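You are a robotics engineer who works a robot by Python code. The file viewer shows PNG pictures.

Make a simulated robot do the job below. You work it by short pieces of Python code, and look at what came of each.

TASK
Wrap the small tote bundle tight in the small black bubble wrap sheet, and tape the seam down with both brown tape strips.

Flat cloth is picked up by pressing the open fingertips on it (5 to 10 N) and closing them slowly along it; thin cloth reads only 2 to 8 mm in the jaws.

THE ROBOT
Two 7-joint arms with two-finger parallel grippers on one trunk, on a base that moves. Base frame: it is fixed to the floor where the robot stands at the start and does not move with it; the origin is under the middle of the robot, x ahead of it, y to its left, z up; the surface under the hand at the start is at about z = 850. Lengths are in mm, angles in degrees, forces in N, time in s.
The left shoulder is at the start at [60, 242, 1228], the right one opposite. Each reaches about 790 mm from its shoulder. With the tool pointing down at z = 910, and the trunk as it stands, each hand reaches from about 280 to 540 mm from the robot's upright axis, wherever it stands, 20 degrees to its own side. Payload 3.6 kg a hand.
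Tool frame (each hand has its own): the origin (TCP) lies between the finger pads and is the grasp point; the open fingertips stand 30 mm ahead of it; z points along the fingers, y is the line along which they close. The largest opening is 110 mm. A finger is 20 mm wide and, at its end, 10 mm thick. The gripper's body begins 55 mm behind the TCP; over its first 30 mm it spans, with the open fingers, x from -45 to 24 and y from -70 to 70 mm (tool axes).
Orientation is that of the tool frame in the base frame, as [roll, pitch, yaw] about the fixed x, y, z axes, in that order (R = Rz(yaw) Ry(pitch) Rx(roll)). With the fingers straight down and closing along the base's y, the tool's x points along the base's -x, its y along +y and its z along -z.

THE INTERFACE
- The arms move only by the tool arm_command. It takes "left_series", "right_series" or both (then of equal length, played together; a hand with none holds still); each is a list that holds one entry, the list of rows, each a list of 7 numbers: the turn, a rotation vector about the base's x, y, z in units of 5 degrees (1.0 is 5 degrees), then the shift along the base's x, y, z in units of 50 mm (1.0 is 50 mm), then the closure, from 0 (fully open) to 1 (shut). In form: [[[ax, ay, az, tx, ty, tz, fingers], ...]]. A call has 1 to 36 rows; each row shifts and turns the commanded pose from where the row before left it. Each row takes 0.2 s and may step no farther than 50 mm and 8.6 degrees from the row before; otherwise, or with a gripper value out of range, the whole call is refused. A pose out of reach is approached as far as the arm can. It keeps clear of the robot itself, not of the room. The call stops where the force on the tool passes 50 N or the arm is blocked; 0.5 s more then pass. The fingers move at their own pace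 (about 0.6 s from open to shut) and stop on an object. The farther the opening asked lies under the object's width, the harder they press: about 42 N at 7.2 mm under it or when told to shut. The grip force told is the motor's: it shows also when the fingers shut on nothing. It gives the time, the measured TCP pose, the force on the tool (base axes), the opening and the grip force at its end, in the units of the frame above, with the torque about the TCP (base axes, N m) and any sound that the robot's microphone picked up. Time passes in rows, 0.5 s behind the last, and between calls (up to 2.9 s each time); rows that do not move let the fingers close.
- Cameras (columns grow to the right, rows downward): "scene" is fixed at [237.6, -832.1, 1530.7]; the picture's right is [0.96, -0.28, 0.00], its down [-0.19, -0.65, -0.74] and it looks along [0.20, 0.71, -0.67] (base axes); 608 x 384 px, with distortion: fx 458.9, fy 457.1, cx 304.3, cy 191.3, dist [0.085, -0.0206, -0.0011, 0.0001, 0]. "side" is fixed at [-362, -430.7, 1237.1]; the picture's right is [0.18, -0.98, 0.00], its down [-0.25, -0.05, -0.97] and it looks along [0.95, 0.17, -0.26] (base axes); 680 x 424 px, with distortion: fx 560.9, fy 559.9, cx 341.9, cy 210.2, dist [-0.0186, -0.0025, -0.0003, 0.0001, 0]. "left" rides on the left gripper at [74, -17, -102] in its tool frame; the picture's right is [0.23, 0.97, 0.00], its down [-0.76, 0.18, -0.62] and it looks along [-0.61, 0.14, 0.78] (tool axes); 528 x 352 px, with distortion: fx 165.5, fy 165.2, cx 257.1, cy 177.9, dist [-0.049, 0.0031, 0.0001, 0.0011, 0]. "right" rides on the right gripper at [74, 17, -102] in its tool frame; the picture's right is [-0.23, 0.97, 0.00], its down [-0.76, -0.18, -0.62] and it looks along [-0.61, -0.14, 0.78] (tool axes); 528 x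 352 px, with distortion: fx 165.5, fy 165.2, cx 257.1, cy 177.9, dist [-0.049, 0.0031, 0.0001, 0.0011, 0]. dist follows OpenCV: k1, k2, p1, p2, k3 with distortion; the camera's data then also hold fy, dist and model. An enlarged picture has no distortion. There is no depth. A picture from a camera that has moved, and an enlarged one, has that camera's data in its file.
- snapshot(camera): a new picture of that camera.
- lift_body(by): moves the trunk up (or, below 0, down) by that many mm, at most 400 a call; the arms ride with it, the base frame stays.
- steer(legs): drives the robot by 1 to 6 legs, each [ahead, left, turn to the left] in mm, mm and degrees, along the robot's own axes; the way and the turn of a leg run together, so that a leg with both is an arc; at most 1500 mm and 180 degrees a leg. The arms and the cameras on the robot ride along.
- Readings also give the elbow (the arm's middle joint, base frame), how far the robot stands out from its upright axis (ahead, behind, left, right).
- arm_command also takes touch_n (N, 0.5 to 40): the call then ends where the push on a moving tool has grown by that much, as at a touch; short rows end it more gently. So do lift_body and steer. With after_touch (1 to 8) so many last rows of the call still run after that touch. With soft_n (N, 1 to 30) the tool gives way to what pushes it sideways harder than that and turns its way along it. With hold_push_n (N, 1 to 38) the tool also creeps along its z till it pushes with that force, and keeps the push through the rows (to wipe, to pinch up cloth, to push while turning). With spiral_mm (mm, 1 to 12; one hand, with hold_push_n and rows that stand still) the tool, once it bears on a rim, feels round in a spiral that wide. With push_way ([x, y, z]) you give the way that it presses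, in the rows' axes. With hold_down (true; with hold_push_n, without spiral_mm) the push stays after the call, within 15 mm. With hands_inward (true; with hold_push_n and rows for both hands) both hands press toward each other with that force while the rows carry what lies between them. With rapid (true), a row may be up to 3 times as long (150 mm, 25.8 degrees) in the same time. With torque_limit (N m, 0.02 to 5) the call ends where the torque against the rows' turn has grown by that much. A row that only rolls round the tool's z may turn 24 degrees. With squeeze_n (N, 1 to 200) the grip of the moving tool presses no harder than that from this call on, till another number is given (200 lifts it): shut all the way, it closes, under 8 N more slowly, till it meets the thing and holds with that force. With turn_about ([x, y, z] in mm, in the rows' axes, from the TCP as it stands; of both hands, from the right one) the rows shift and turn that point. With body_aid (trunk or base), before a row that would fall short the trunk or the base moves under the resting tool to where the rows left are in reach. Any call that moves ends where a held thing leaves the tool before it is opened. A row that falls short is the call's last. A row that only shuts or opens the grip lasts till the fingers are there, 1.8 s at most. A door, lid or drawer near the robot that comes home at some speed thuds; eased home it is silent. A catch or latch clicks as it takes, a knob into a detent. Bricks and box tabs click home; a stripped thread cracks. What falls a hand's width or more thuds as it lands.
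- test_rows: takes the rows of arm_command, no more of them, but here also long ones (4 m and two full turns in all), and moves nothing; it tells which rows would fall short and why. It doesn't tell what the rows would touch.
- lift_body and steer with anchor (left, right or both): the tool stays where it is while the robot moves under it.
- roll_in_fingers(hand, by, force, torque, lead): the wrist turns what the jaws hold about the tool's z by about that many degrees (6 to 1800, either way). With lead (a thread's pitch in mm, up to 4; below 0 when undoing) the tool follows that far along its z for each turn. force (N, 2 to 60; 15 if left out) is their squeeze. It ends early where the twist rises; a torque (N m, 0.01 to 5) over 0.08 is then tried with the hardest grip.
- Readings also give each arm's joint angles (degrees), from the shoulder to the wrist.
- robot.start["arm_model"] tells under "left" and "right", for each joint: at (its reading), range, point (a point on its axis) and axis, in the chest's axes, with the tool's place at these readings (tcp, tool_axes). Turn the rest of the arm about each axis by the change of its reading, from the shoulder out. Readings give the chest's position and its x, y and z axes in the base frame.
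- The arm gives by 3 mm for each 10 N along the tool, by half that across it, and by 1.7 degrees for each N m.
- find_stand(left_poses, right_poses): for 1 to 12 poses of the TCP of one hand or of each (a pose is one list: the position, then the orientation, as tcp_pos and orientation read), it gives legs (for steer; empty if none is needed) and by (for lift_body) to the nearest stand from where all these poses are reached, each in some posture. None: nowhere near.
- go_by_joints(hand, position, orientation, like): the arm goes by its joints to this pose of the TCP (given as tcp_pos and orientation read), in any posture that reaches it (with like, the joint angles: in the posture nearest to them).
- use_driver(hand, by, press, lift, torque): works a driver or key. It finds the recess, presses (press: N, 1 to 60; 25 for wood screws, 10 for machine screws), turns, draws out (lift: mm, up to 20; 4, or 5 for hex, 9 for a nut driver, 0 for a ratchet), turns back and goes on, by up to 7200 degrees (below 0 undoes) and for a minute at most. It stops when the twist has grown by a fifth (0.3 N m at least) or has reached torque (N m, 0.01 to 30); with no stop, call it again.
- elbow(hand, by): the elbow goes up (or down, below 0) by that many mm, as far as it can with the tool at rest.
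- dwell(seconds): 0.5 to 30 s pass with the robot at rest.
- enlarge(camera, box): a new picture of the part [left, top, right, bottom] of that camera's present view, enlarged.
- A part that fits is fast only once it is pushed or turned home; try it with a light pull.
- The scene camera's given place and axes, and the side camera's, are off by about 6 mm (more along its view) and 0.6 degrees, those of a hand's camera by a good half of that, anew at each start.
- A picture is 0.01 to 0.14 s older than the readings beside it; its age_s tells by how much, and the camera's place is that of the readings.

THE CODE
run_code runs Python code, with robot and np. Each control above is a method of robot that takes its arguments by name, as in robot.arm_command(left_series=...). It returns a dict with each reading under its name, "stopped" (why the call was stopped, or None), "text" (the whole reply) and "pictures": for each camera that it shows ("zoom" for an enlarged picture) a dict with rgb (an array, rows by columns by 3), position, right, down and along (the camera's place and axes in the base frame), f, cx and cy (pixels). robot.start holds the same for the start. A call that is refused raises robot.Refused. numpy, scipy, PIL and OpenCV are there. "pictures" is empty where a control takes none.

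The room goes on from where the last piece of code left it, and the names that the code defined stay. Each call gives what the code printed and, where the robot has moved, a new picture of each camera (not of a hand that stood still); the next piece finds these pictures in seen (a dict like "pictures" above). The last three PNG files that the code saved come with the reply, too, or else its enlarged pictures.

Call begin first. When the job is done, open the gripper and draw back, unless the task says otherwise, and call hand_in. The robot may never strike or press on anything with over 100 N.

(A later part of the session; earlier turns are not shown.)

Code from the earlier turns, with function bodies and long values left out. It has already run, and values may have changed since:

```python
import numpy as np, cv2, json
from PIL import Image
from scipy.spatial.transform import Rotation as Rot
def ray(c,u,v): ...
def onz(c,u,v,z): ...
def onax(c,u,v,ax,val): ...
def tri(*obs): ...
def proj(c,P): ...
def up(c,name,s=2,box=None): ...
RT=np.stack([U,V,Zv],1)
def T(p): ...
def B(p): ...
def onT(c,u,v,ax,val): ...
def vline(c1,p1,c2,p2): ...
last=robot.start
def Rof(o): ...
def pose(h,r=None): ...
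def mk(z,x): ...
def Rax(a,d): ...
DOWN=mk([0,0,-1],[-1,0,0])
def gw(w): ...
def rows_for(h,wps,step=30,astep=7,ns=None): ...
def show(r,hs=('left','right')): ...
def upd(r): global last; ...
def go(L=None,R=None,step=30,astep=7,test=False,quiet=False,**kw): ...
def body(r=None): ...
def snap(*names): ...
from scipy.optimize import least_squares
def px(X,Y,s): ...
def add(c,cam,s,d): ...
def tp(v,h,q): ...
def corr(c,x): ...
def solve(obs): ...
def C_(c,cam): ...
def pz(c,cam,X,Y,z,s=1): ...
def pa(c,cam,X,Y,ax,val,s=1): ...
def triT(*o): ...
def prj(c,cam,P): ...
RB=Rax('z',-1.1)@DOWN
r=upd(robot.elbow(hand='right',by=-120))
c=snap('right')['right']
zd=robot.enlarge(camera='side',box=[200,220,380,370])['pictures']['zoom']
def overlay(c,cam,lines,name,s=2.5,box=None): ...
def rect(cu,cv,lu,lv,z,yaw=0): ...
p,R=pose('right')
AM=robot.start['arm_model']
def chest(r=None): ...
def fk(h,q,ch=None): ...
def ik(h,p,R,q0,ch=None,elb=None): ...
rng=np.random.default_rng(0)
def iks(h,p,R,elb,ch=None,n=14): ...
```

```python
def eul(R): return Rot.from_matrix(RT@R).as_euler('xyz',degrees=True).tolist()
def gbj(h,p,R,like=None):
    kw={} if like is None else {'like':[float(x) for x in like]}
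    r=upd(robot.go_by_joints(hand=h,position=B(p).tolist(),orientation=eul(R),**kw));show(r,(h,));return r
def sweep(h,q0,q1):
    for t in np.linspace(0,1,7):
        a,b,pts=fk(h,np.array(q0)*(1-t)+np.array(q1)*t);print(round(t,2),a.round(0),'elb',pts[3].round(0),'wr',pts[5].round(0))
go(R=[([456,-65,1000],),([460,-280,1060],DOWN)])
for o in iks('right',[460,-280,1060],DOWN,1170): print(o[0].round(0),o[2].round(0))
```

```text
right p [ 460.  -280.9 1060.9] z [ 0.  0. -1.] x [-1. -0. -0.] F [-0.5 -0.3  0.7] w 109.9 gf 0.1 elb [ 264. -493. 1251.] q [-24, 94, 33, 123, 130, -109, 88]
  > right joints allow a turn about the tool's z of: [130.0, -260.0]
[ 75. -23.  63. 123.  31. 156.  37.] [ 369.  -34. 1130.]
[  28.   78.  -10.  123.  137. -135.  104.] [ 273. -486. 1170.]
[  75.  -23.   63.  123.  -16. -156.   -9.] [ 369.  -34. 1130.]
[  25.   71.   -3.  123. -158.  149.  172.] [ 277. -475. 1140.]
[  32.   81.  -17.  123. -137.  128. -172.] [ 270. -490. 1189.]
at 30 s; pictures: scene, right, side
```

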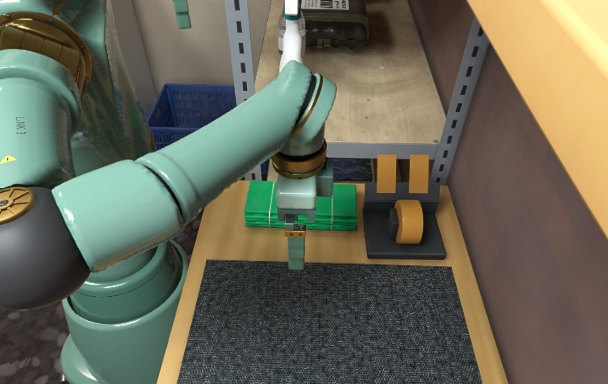

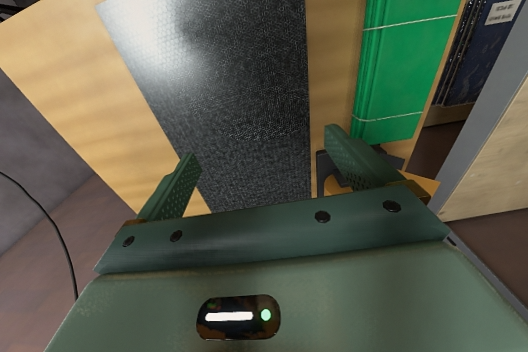

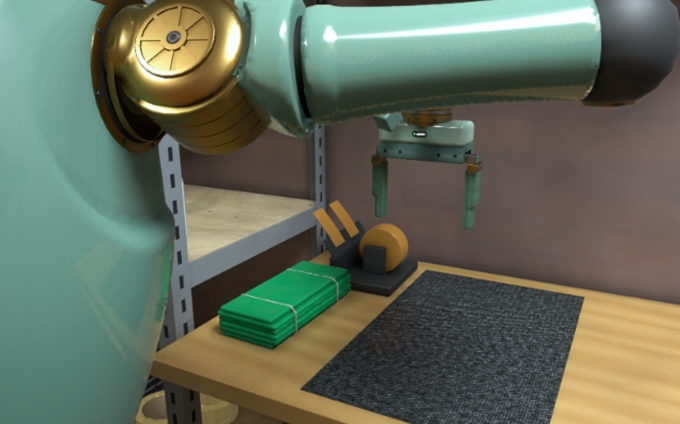

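```python
q1=[28,78,-10,123,137,-135,104]
sweep('right',last['right_joint angles'],q1)
gbj('right',[460,-280,1060],DOWN,q1)
go(R=[([456.5,-65,1000],RB),([456.5,-65,888],RB)],test=True)
go(R=[([456.5,-65,1000],RB),([456.5,-65,935],RB)])
```

```text
0.0 [ 459. -281. 1060.] elb [ 263. -495. 1249.] wr [ 459. -282. 1250.]
0.17 [ 456. -292. 1061.] elb [ 255. -499. 1237.] wr [ 456. -292. 1251.]
0.33 [ 453. -299. 1061.] elb [ 251. -501. 1224.] wr [ 455. -298. 1251.]
0.5 [ 452. -301. 1060.] elb [ 250. -501. 1210.] wr [ 455. -300. 1250.]
0.67 [ 453. -298. 1059.] elb [ 254. -499. 1196.] wr [ 456. -298. 1249.]
0.83 [ 456. -292. 1059.] elb [ 261. -494. 1183.] wr [ 458. -292. 1249.]
1.0 [ 461. -282. 1061.] elb [ 272. -486. 1172.] wr [ 460. -281. 1251.]
right p [ 459.9 -280.4 1059. ] z [ 0.  0. -1.] x [-1.  0. -0.] F [ 0.1  0.3 -0.5] w 109.9 gf 0.0 elb [ 272. -489. 1184.] q [28, 79, -12, 123, 134, -131, 101]
every row is in reach
right p [456.2 -63.3 935. ] z [-0. -0. -1.] x [-1.    0.02  0.  ] F [-0.4 -0.2  0.5] w 109.9 gf 0.0 elb [ 368. -330. 1060.] q [50, 40, -53, 114, 111, -135, 128]
  > right joints allow a turn about the tool's z of: [50.0, -310.0]
at 35 s; pictures: scene, right, side
```

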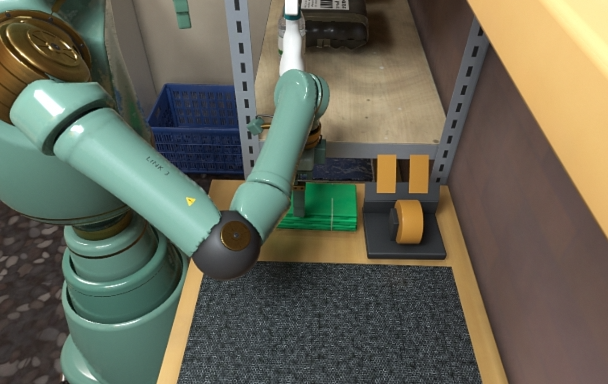

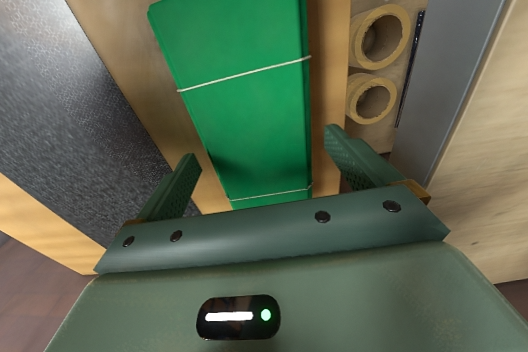

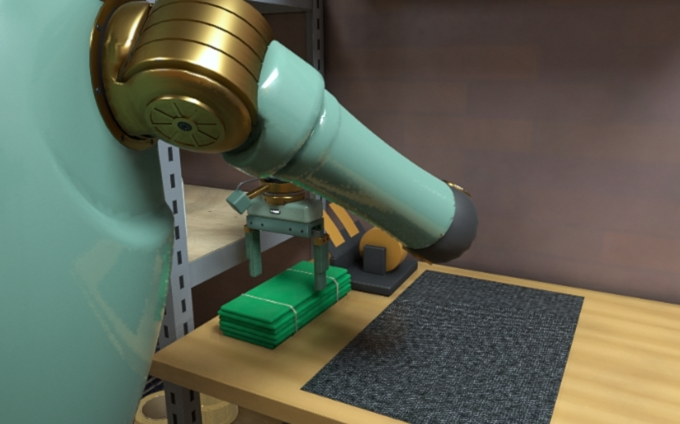

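```python
go(R=[([456.5,-65,934],RB)])
r=go(R=[([456.5,-65,888],RB)],step=6,touch_n=4)
if not r['stopped']:
    r=upd(robot.dwell(seconds=2));F0=T(r['right_force']);print(F0)
    r=go(R=[(None,None,1.0),(None,None,1.0,4)],squeeze_n=25)
```

```text
right p [457.8 -66.6 934.1] z [ 0.    0.01 -1.  ] x [-1.    0.02 -0.  ] F [-0.1 -0.1  0.3] w 109.9 gf 0.0 elb [ 359. -331. 1055.] q [48, 40, -50, 115, 110, -136, 127]
  > right joints allow a turn about the tool's z of: [50.0, -310.0]
right p [456.  -65.9 888.6] z [ 0. -0. -1.] x [-1.    0.02 -0.  ] F [-0.2  0.5  0.8] w 109.9 gf 0.0 elb [ 341. -326. 1028.] q [42, 38, -49, 111, 99, -131, 120]
  > right joints allow a turn about the tool's z of: [50.0, -300.0]
[ 0.3  0.4 -0.4]
right p [456.1 -66.1 888.1] z [-0.  0. -1.] x [-1.    0.02  0.  ] F [ 1.  -0.7  2.5] w 66.5 gf 22.2 elb [ 342. -328. 1029.] q [42, 38, -49, 111, 99, -130, 119]
  > right joints allow a turn about the tool's z of: [50.0, -300.0]
at 43 s; pictures: scene, right, side
```

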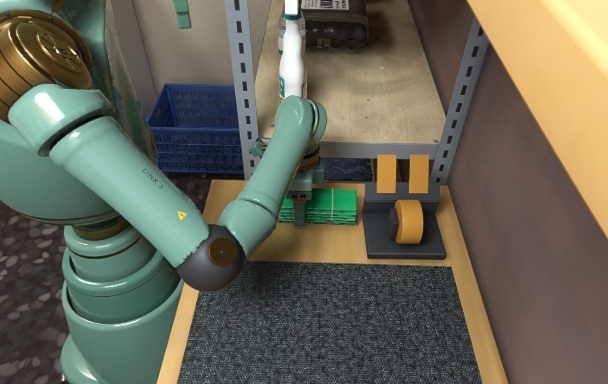

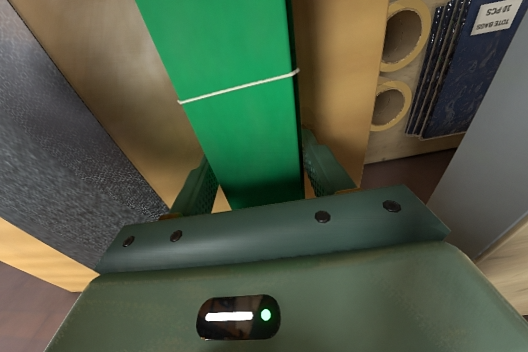

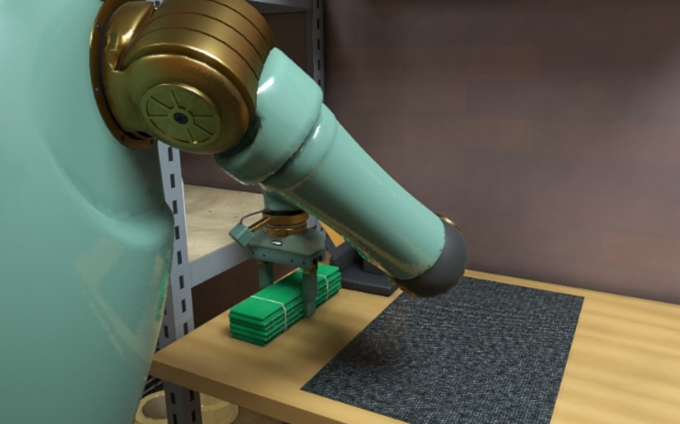

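```python
r=go(R=[(None,None,1.0,4)],squeeze_n=10)
r=go(R=[([456,-68,925],)],step=10)
r=upd(robot.dwell(seconds=3));print(T(r['right_force']),r['right_moment'],r['right_grip_width'],r['right_gripper_force'])
zd=robot.enlarge(camera='side',box=[200,220,380,370])['pictures']['zoom'];up(zd,'b.png',2)
```

```text
right p [456.  -66.1 888.1] z [-0.  0. -1.] x [-1.    0.02  0.  ] F [-0.4  0.3  2.2] w 70.3 gf 10.8 elb [ 342. -328. 1029.] q [42, 38, -49, 111, 99, -130, 119]
  > right joints allow a turn about the tool's z of: [50.0, -300.0]
right p [455.2 -67.3 925. ] z [-0.  0. -1.] x [-1.    0.02  0.  ] F [ 0.4 -0.2 -2.4] w 72.2 gf 12.5 elb [ 360. -333. 1051.] q [48, 40, -51, 115, 108, -135, 126]
  > right joints allow a turn about the tool's z of: [50.0, -310.0]
[ 1.   0.1 -1.3] [0.02, -0.02, 0.0] 72.2 12.7
at 48 s; pictures: scene, right, side, b.png
```

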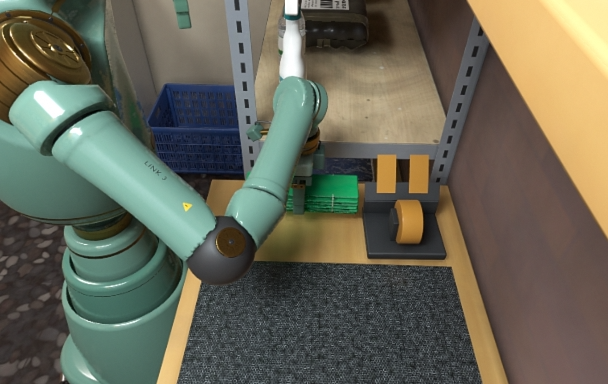

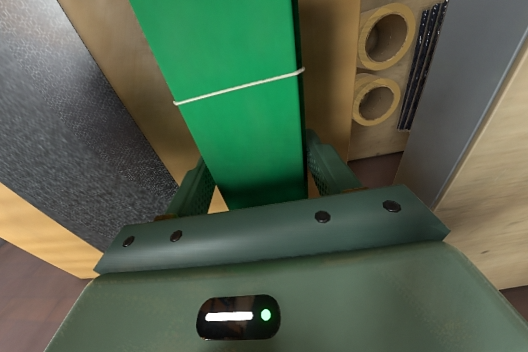

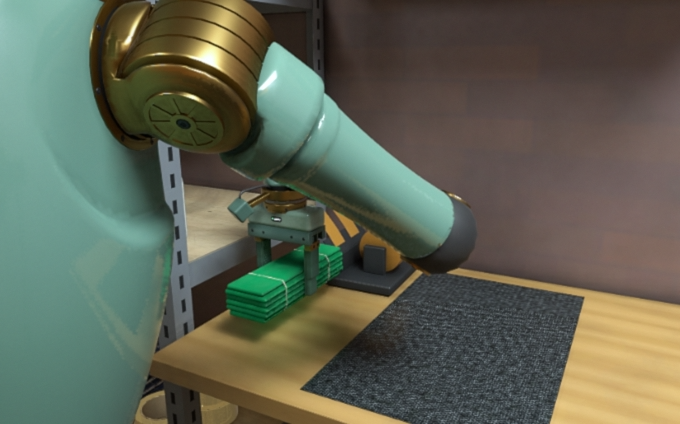

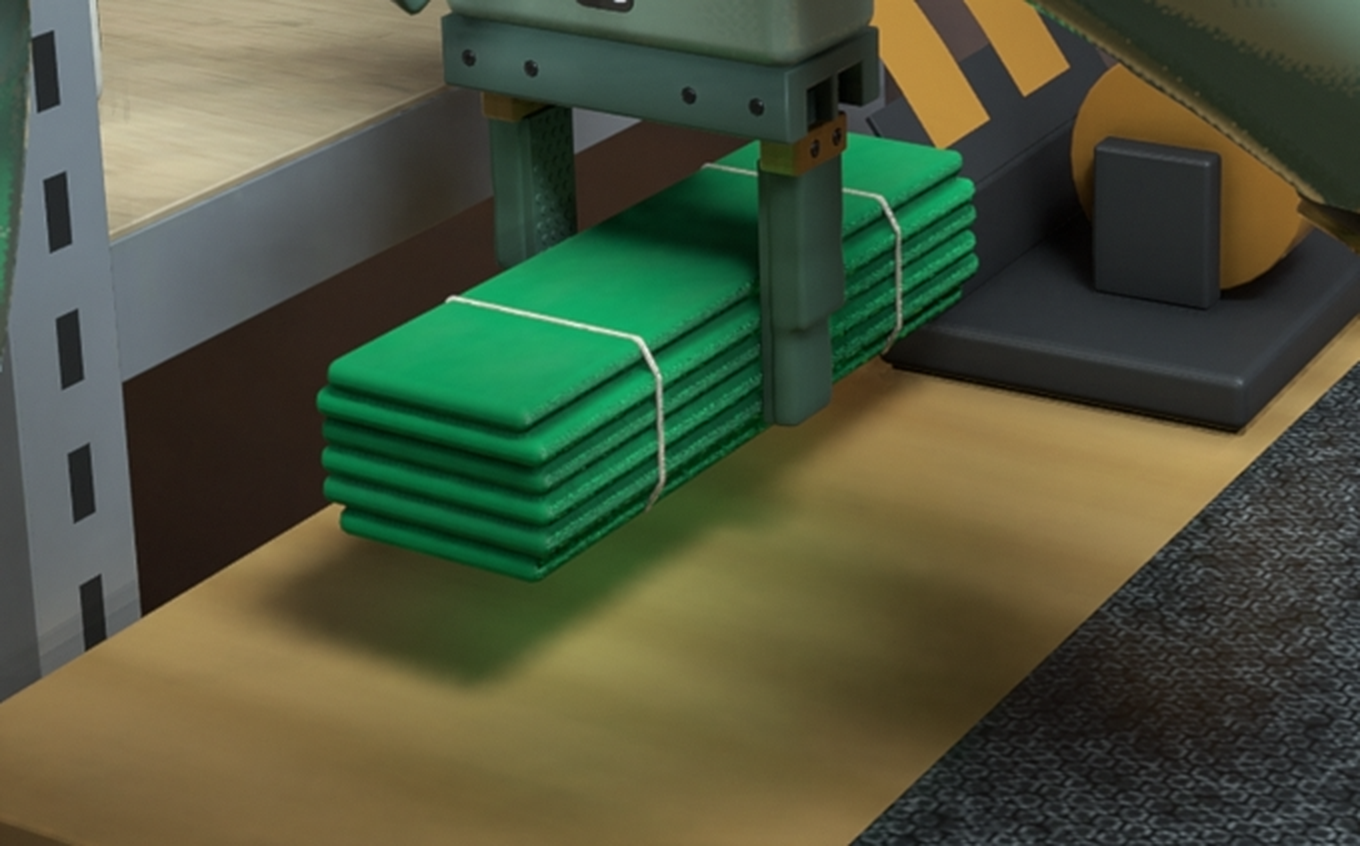

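```python
RR=mk([0,0,-1],[0,-1,0])   # right hand: closing along u, camera on the right
RL=mk([0,0,-1],[0,1,0])    # left hand: closing along u, camera on the left
w=[([445,-90,950],),([450,-331,950],DOWN),([453,-331,925],RR)]
go(R=w+[([453,-331,890],)],test=True)
go(R=w,step=20,astep=6)
```

```text
every row is in reach
right p [ 451.8 -331.9  922.6] z [ 0.  0. -1.] x [-0. -1. -0.] F [-0.8  0.1 -0.9] w 72.2 gf 12.4 elb [ 250. -502. 1234.] q [4, 93, -23, 117, 103, -78, -21]
  > right joints allow a turn about the tool's z of: [190.0, -150.0]
at 55 s; pictures: scene, right, side
```

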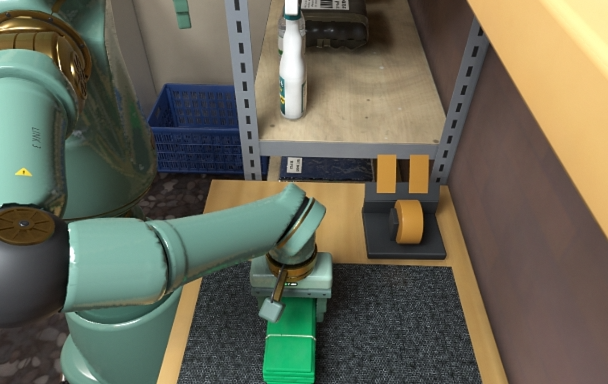

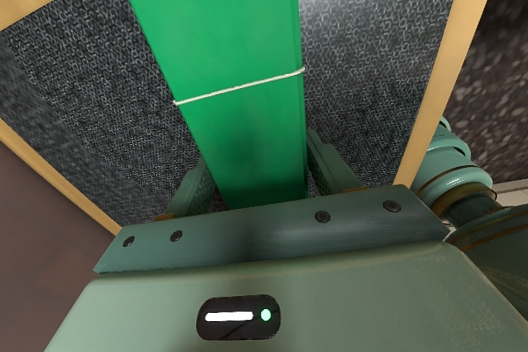

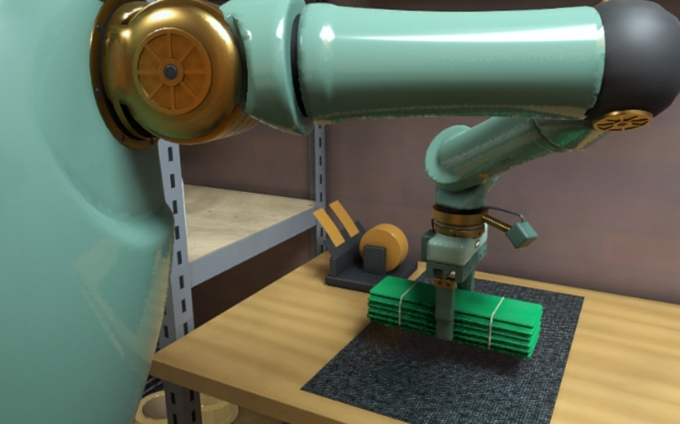

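```python
go(R=[([453,-331,897],RR)],step=10)
r=go(R=[([453,-331,885],RR)],step=3,touch_n=2)
go(R=[(None,None,gw(72)),(None,None,0.0,6),(None,None,0.,2)],squeeze_n=200)
p,_=pose('right')
go(R=[(p+[0,0,60],),(p+[0,0,110],)],step=15)
zd=robot.enlarge(camera='side',box=[290,260,590,424])['pictures']['zoom'];up(zd,'b.png',2)
```

```text
right p [ 454.4 -329.9  899.5] z [ 0.  0. -1.] x [ 0.01 -1.   -0.  ] F [-0.5  0.9 -2.1] w 72.2 gf 12.4 elb [ 250. -499. 1202.] q [4, 87, -23, 115, 99, -80, -22]
  > right joints allow a turn about the tool's z of: [190.0, -150.0]
STOPPED: stopped in row 5 (right hand): the force on the tool changed by as much as was asked; the commanded pose now lies on the row's line, as far along as the tool got
right p [ 452.8 -331.   890.7] z [ 0.  0. -1.] x [ 0. -1. -0.] F [-0.5  0.2 -1.2] w 72.2 gf 12.5 elb [ 250. -501. 1192.] q [4, 86, -23, 114, 98, -81, -21]
  > right joints allow a turn about the tool's z of: [190.0, -150.0]
  > stopped in row 5 (right hand): the force on the tool changed by as much as was asked; the commanded pose now lies on the row's line, as far along as the tool got
right p [ 454.  -330.2  890.2] z [-0. -0. -1.] x [ 0. -1. -0.] F [ 1.  -0.6  0.2] w 109.6 gf 0.0 elb [ 249. -502. 1190.] q [4, 85, -23, 114, 98, -82, -21]
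  > right joints allow a turn about the tool's z of: [190.0, -150.0]
right p [ 453.2 -332.1 1000.1] z [-0. -0. -1.] x [ 0. -1. -0.] F [ 0.3 -0.7  0.2] w 109.6 gf 0.0 elb [ 243. -495. 1304.] q [10, 105, -22, 121, 117, -79, -24]
  > right joints allow a turn about the tool's z of: [240.0, -150.0]
at 62 s; pictures: scene, right, side, b.png
```

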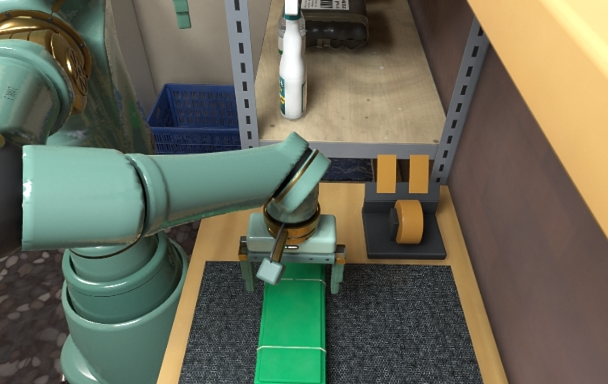

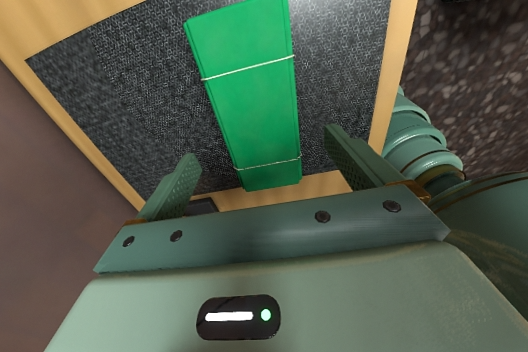

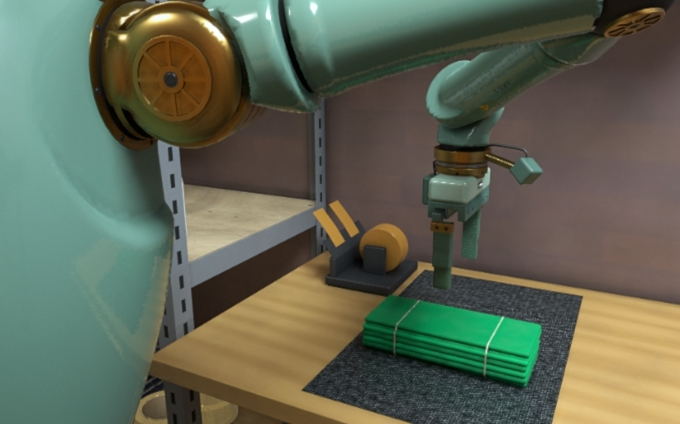

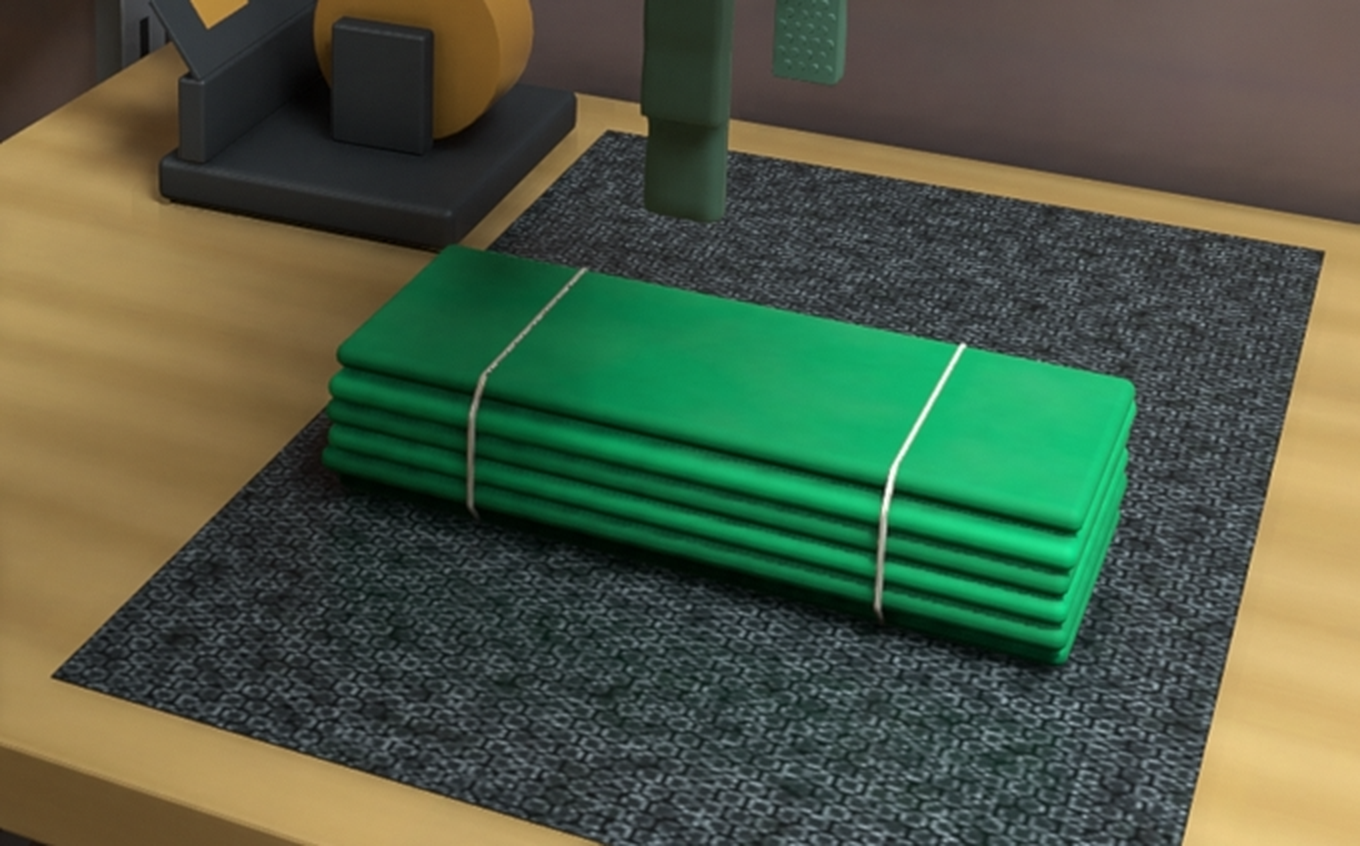

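```python
print('top',[pz(zd,'side',*q,896,2) for q in [(338,352),(447,245),(1135,380),(1078,522)]])
print('sheet',[pz(zd,'side',*q,852,2) for q in [(52,677),(608,131),(1324,253)]])
go(R=[([311,-331,960],RR,gw(34)),([311,-331,893],RR)],test=True)
go(R=[([311,-331,960],RR,gw(34)),([311,-331,893],RR)])
r=go(R=[([311,-331,876],RR)],step=3,touch_n=3)
zd=robot.enlarge(camera='side',box=[290,284,510,424])['pictures']['zoom'];up(zd,'b.png',2)
c=snap('right')['right'];up(c,'a.png',2.5)
```

```text
top [array([ 411.4, -217.9,  896. ]), array([ 499.9, -215.3,  896. ]), array([ 505. , -434.1,  896. ]), array([ 412.7, -434.5,  896. ])]
sheet [array([ 281.7, -196.1,  852. ]), array([ 732.1, -189.1,  852. ]), array([ 738.3, -467.9,  852. ])]
right hand would fall short: row 5 (row 5: joint 4 at its end (1 is at the shoulder); short by 18.0 mm and 0.0 degrees; another posture of the arm reaches the last pose; with body_aid the robot looks for a place from which the rows are in reach)
right p [ 326.6 -330.3  965.5] z [-0. -0. -1.] x [ 0. -1.  0.] F [-0.1 -0.3 -0.2] w 34.2 gf 0.0 elb [ 205. -487. 1362.] q [20, 120, -54, 144, 91, -52, -17]
  > right hand out of reach, approached as far as the arm can: row 5 (row 5: joint 4 at its end (1 is at the shoulder); short by 17.0 mm and 0.0 degrees)
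  > right joints allow a turn about the tool's z of: [190.0, -150.0]
STOPPED: stopped in row 30 (right hand): the force on the tool changed by as much as was asked; the commanded pose now lies on the row's line, as far along as the tool got
right p [ 314.3 -332.4  882.5] z [-0. -0. -1.] x [ 0. -1.  0.] F [-0.5 -0.2  2.5] w 34.2 gf 0.0 elb [ 229. -503. 1287.] q [15, 105, -62, 138, 69, -52, -6]
  > right joints allow a turn about the tool's z of: [180.0, -270.0]
  > stopped in row 30 (right hand): the force on the tool changed by as much as was asked; the commanded pose now lies on the row's line, as far along as the tool got
at 69 s; pictures: scene, right, side, b.png, a.png
```

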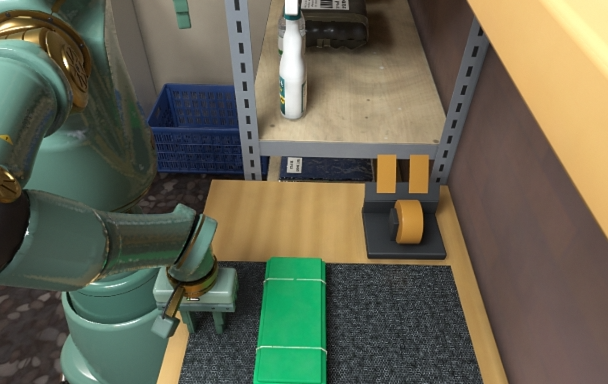

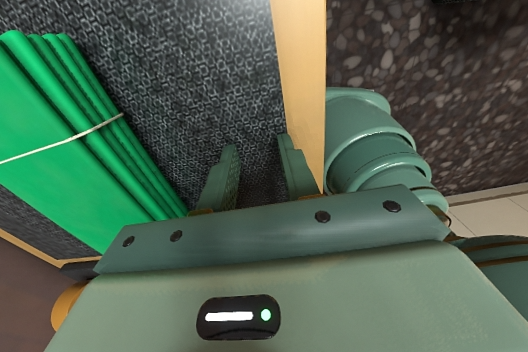

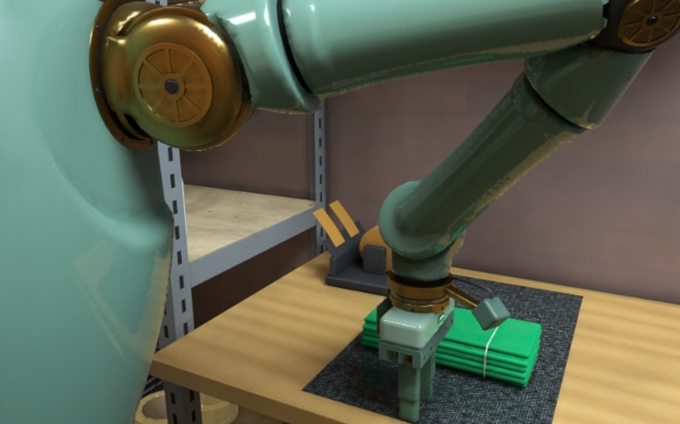

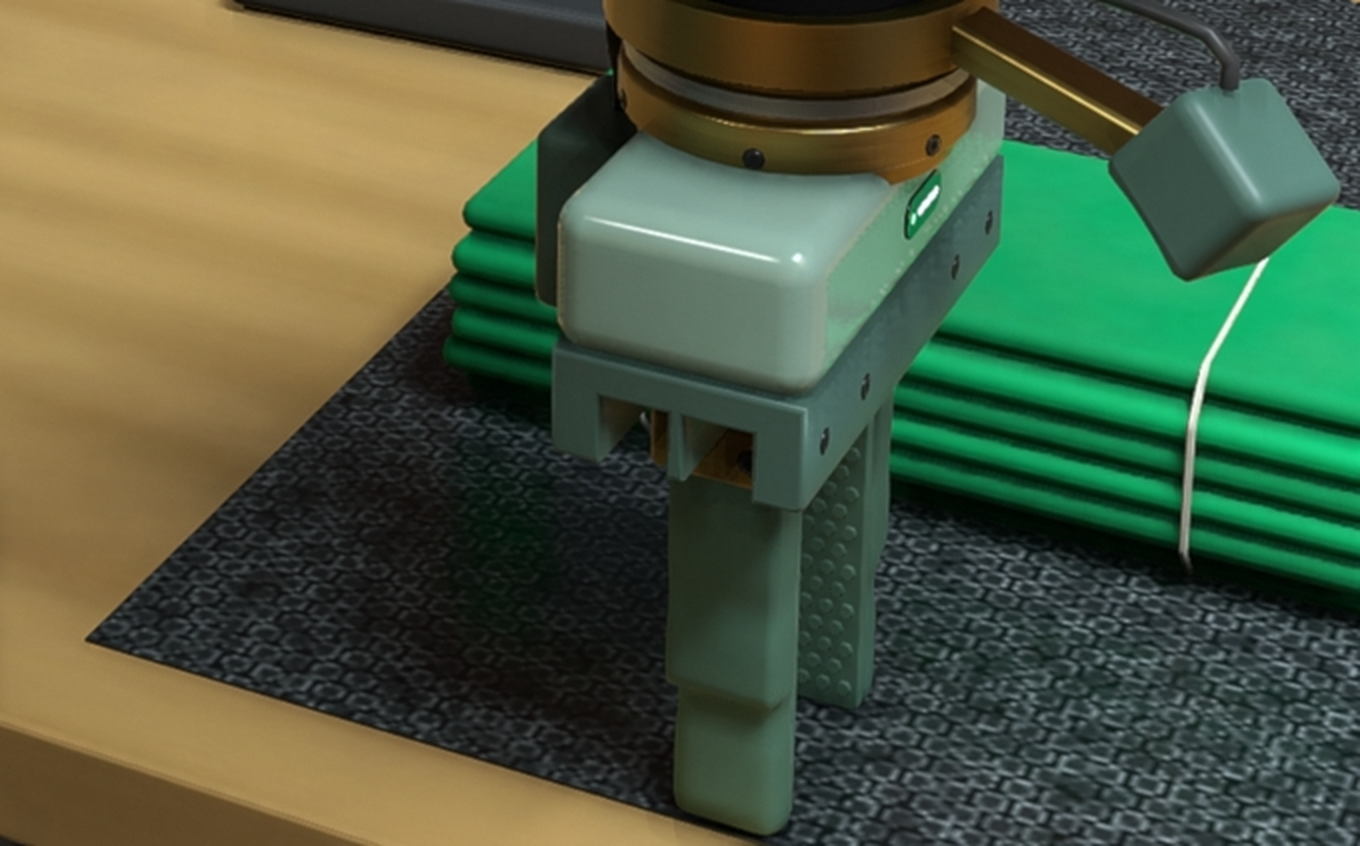

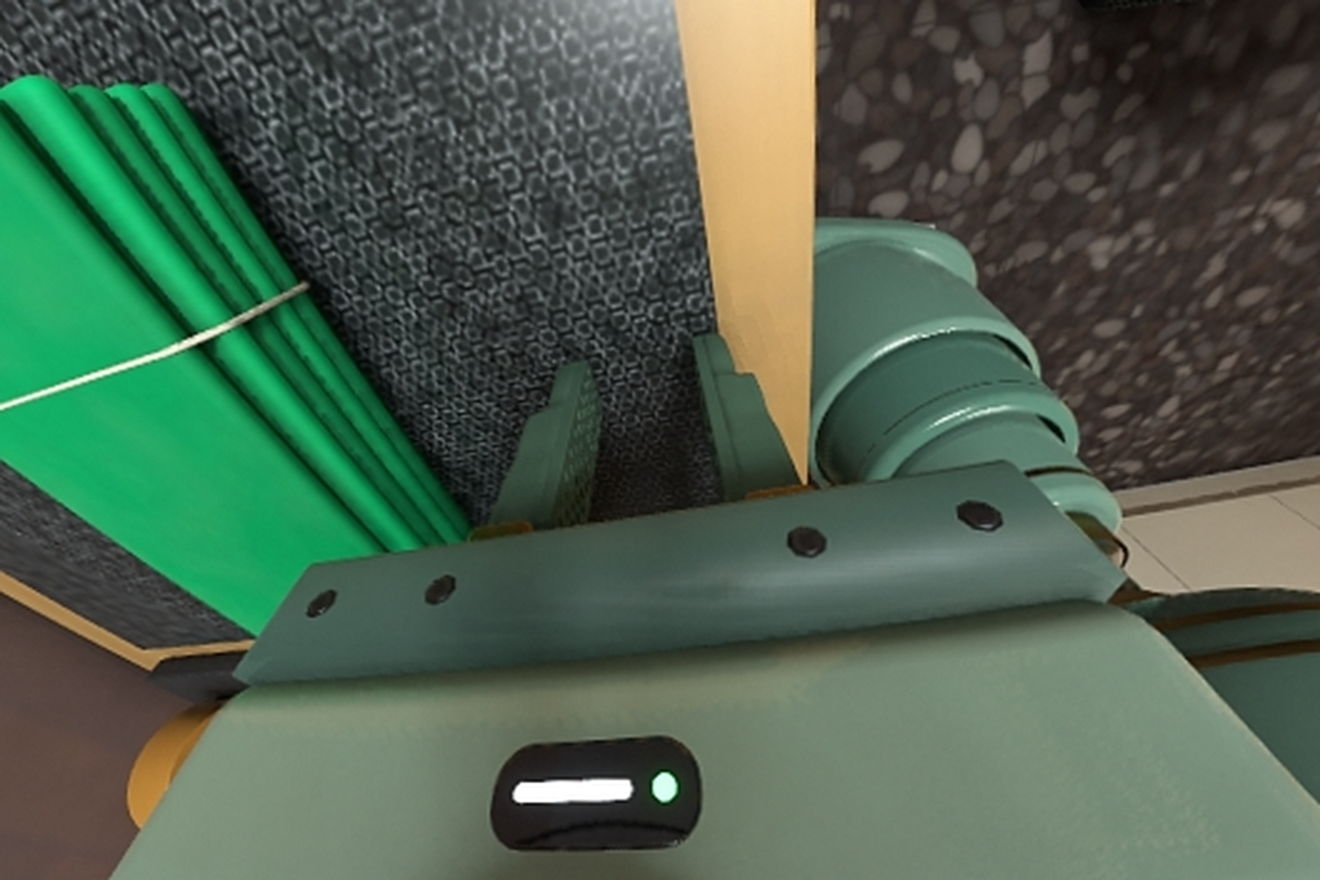

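```python
p,_=pose('right')
r=go(R=[(p,None,None,3),(p+[12,0,0],None,1.0,12),(None,None,1.0,3)],hold_push_n=7)
zd=robot.enlarge(camera='side',box=[290,284,510,424])['pictures']['zoom'];up(zd,'c.png',2)
p,_=pose('right')
r=go(R=[(p+[10,0,35],)],step=6)
zd=robot.enlarge(camera='side',box=[290,244,580,424])['pictures']['zoom'];up(zd,'b.png',2)
c=snap('right')['right'];up(c,'a.png',2.5)
```

```text
right p [ 326.1 -331.9  882. ] z [-0.   -0.01 -1.  ] x [-0.   -1.    0.01] F [-1.5  0.3  7. ] w 3.1 gf 28.1 elb [ 229. -503. 1280.] q [15, 104, -60, 136, 73, -54, -8]
  > right joints allow a turn about the tool's z of: [180.0, -270.0]
right p [ 337.2 -331.4  914.6] z [-0. -0. -1.] x [-0. -1.  0.] F [-0.9  0.   0.7] w 3.1 gf 27.6 elb [ 221. -501. 1310.] q [16, 109, -56, 138, 81, -55, -12]
  > right joints allow a turn about the tool's z of: [180.0, -160.0]
at 75 s; pictures: scene, right, side, c.png, b.png, a.png
```

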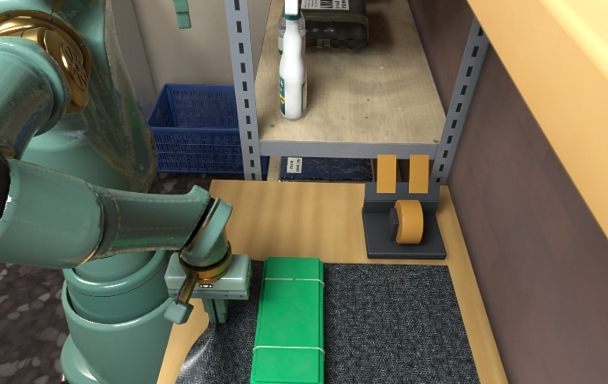

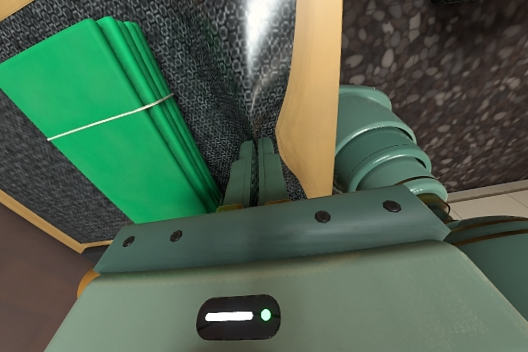

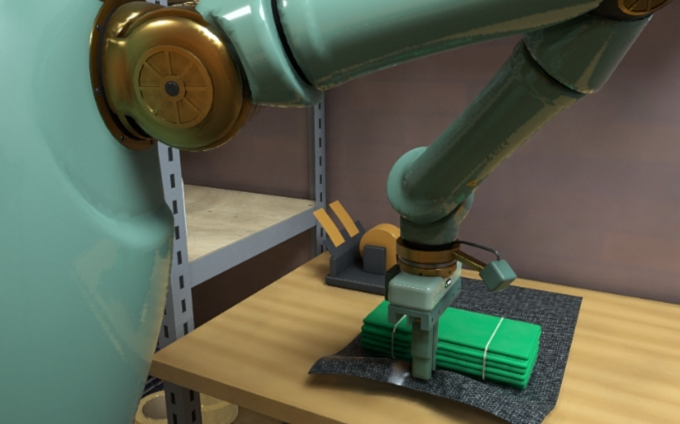

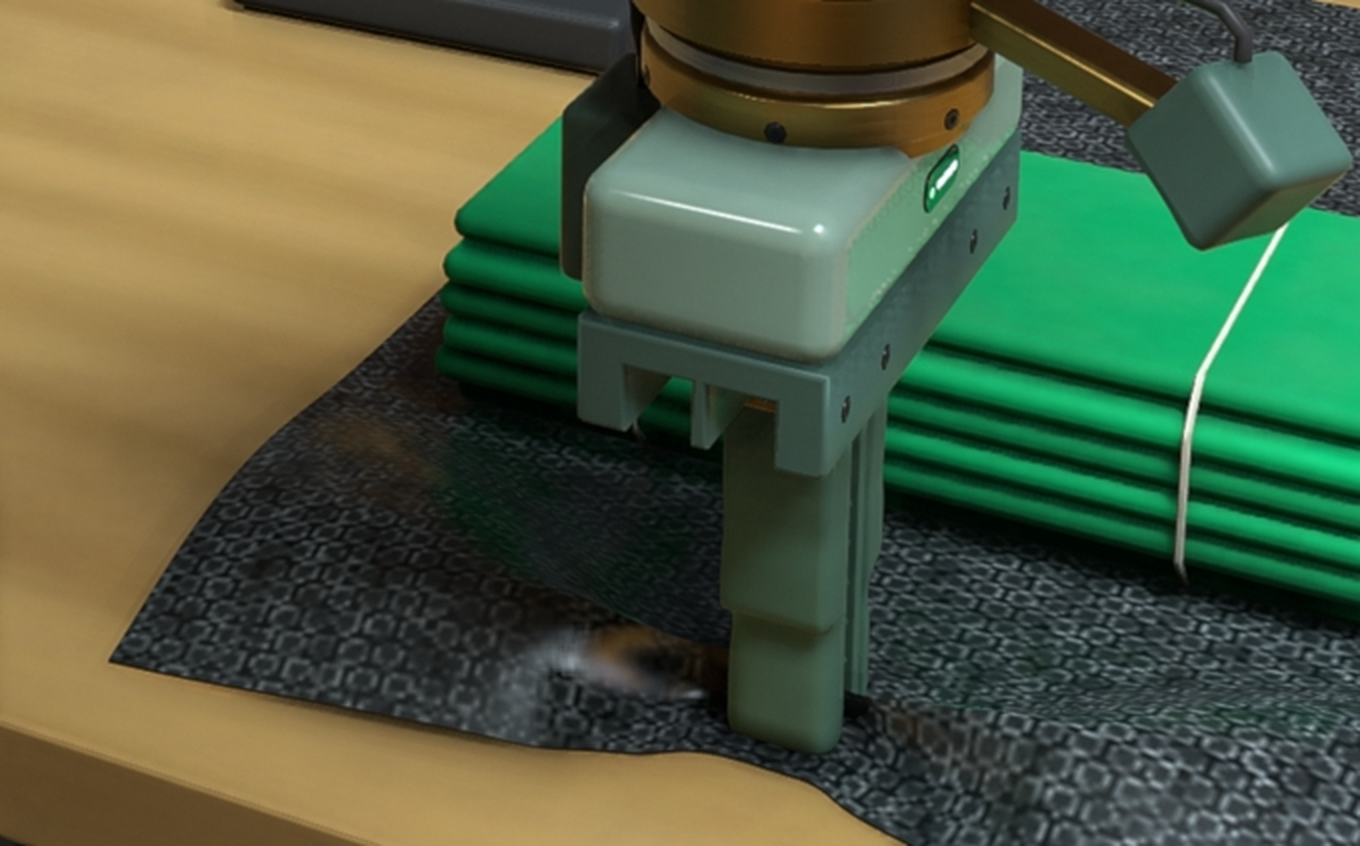

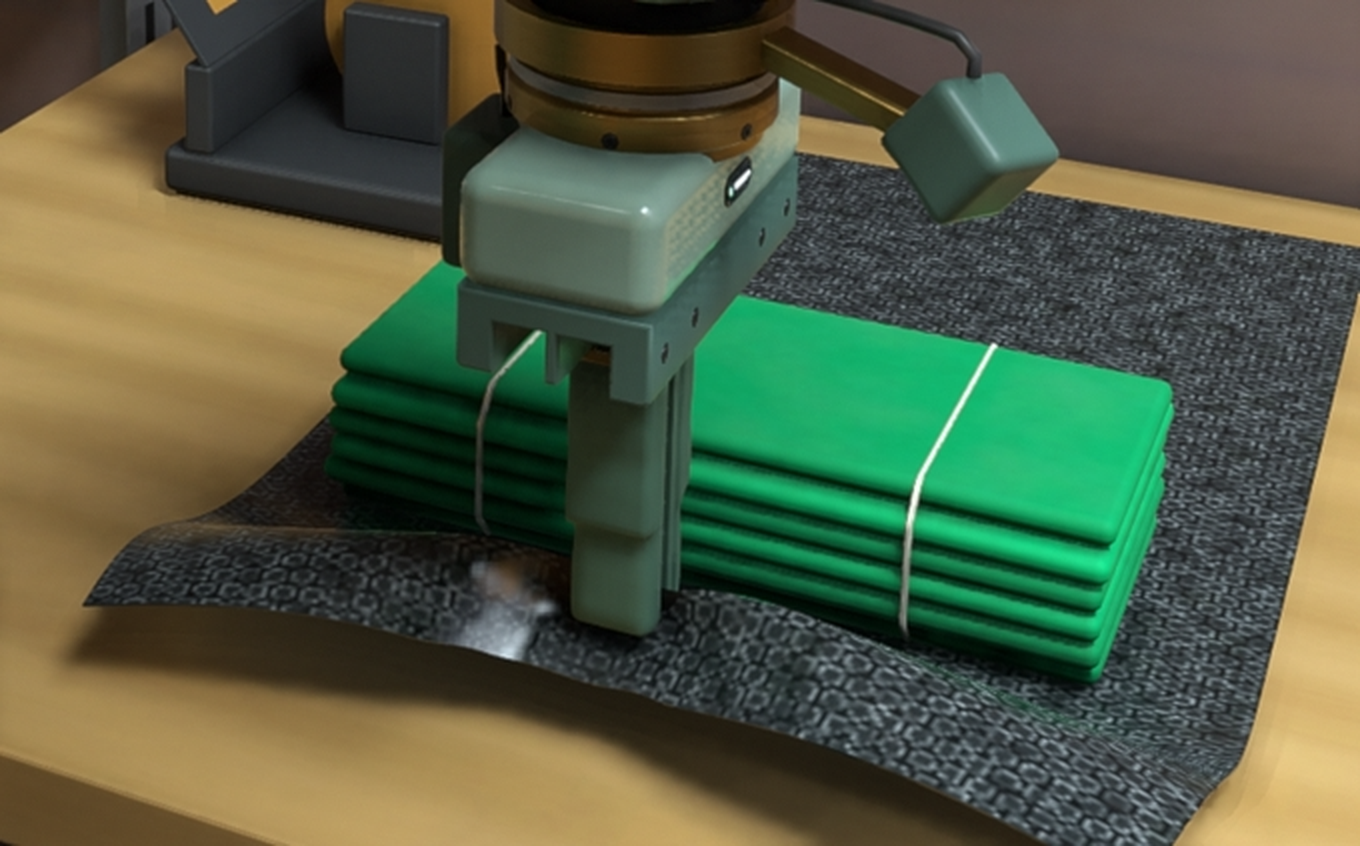

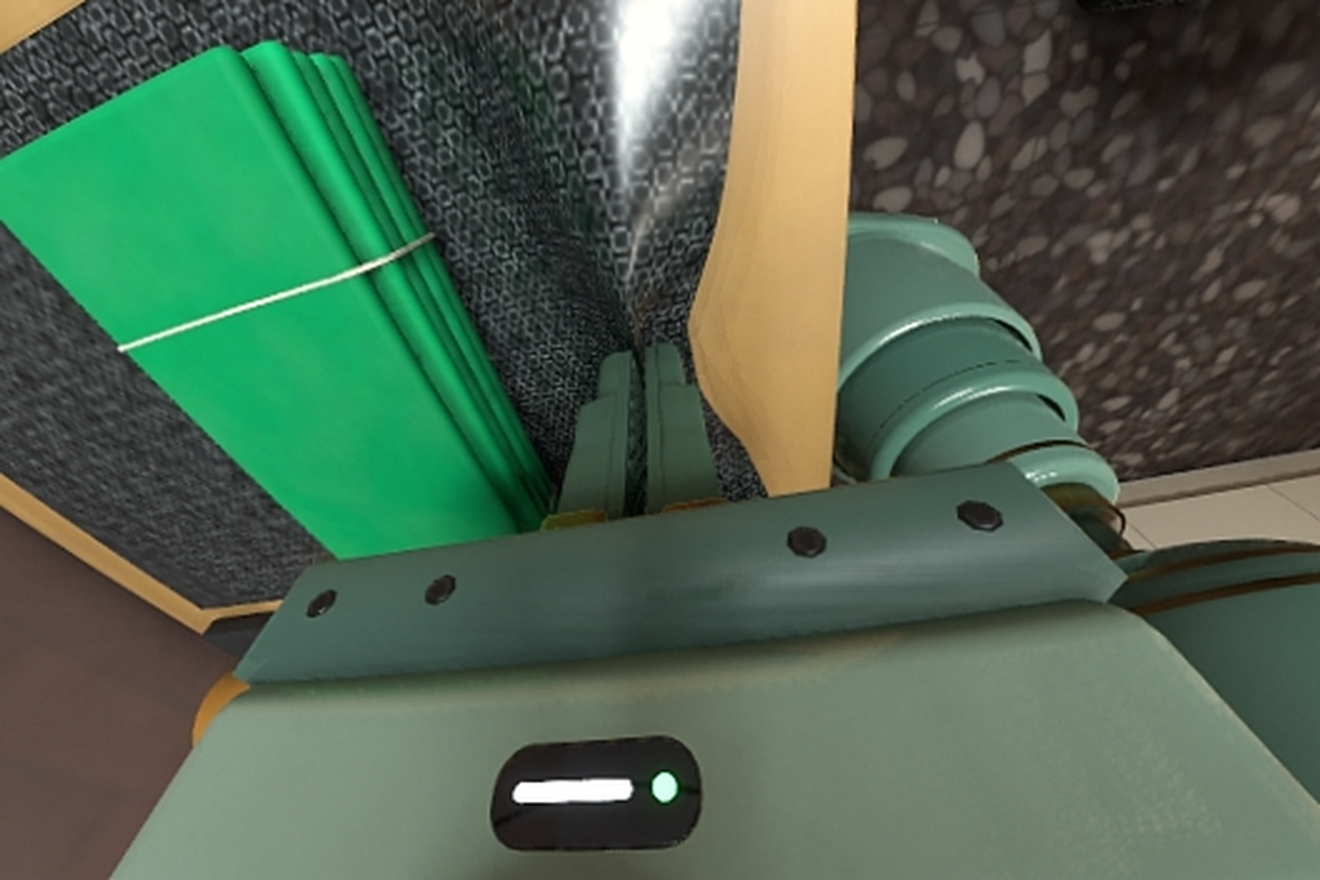

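```python
def zz(cam,box,name,s=2):
    z=robot.enlarge(camera=cam,box=box)['pictures']['zoom'];up(z,name,s);return z
go(R=[([365,-331,942],),([395,-331,950],),([418,-331,942],)],step=8)
zd=zz('side',[310,244,580,414],'b.png')
zs=zz('scene',[170,230,410,384],'c.png')
c=snap('right')['right'];up(c,'a.png',2.5)
```

```text
right p [ 417.2 -332.7  942.2] z [-0. -0. -1.] x [-0. -1.  0.] F [-0.3 -0.5  0. ] w 3.1 gf 27.3 elb [ 238. -503. 1279.] q [15, 102, -38, 126, 102, -70, -20]
  > right joints allow a turn about the tool's z of: [240.0, -150.0]
at 78 s; pictures: scene, right, side, b.png, c.png, a.png
```

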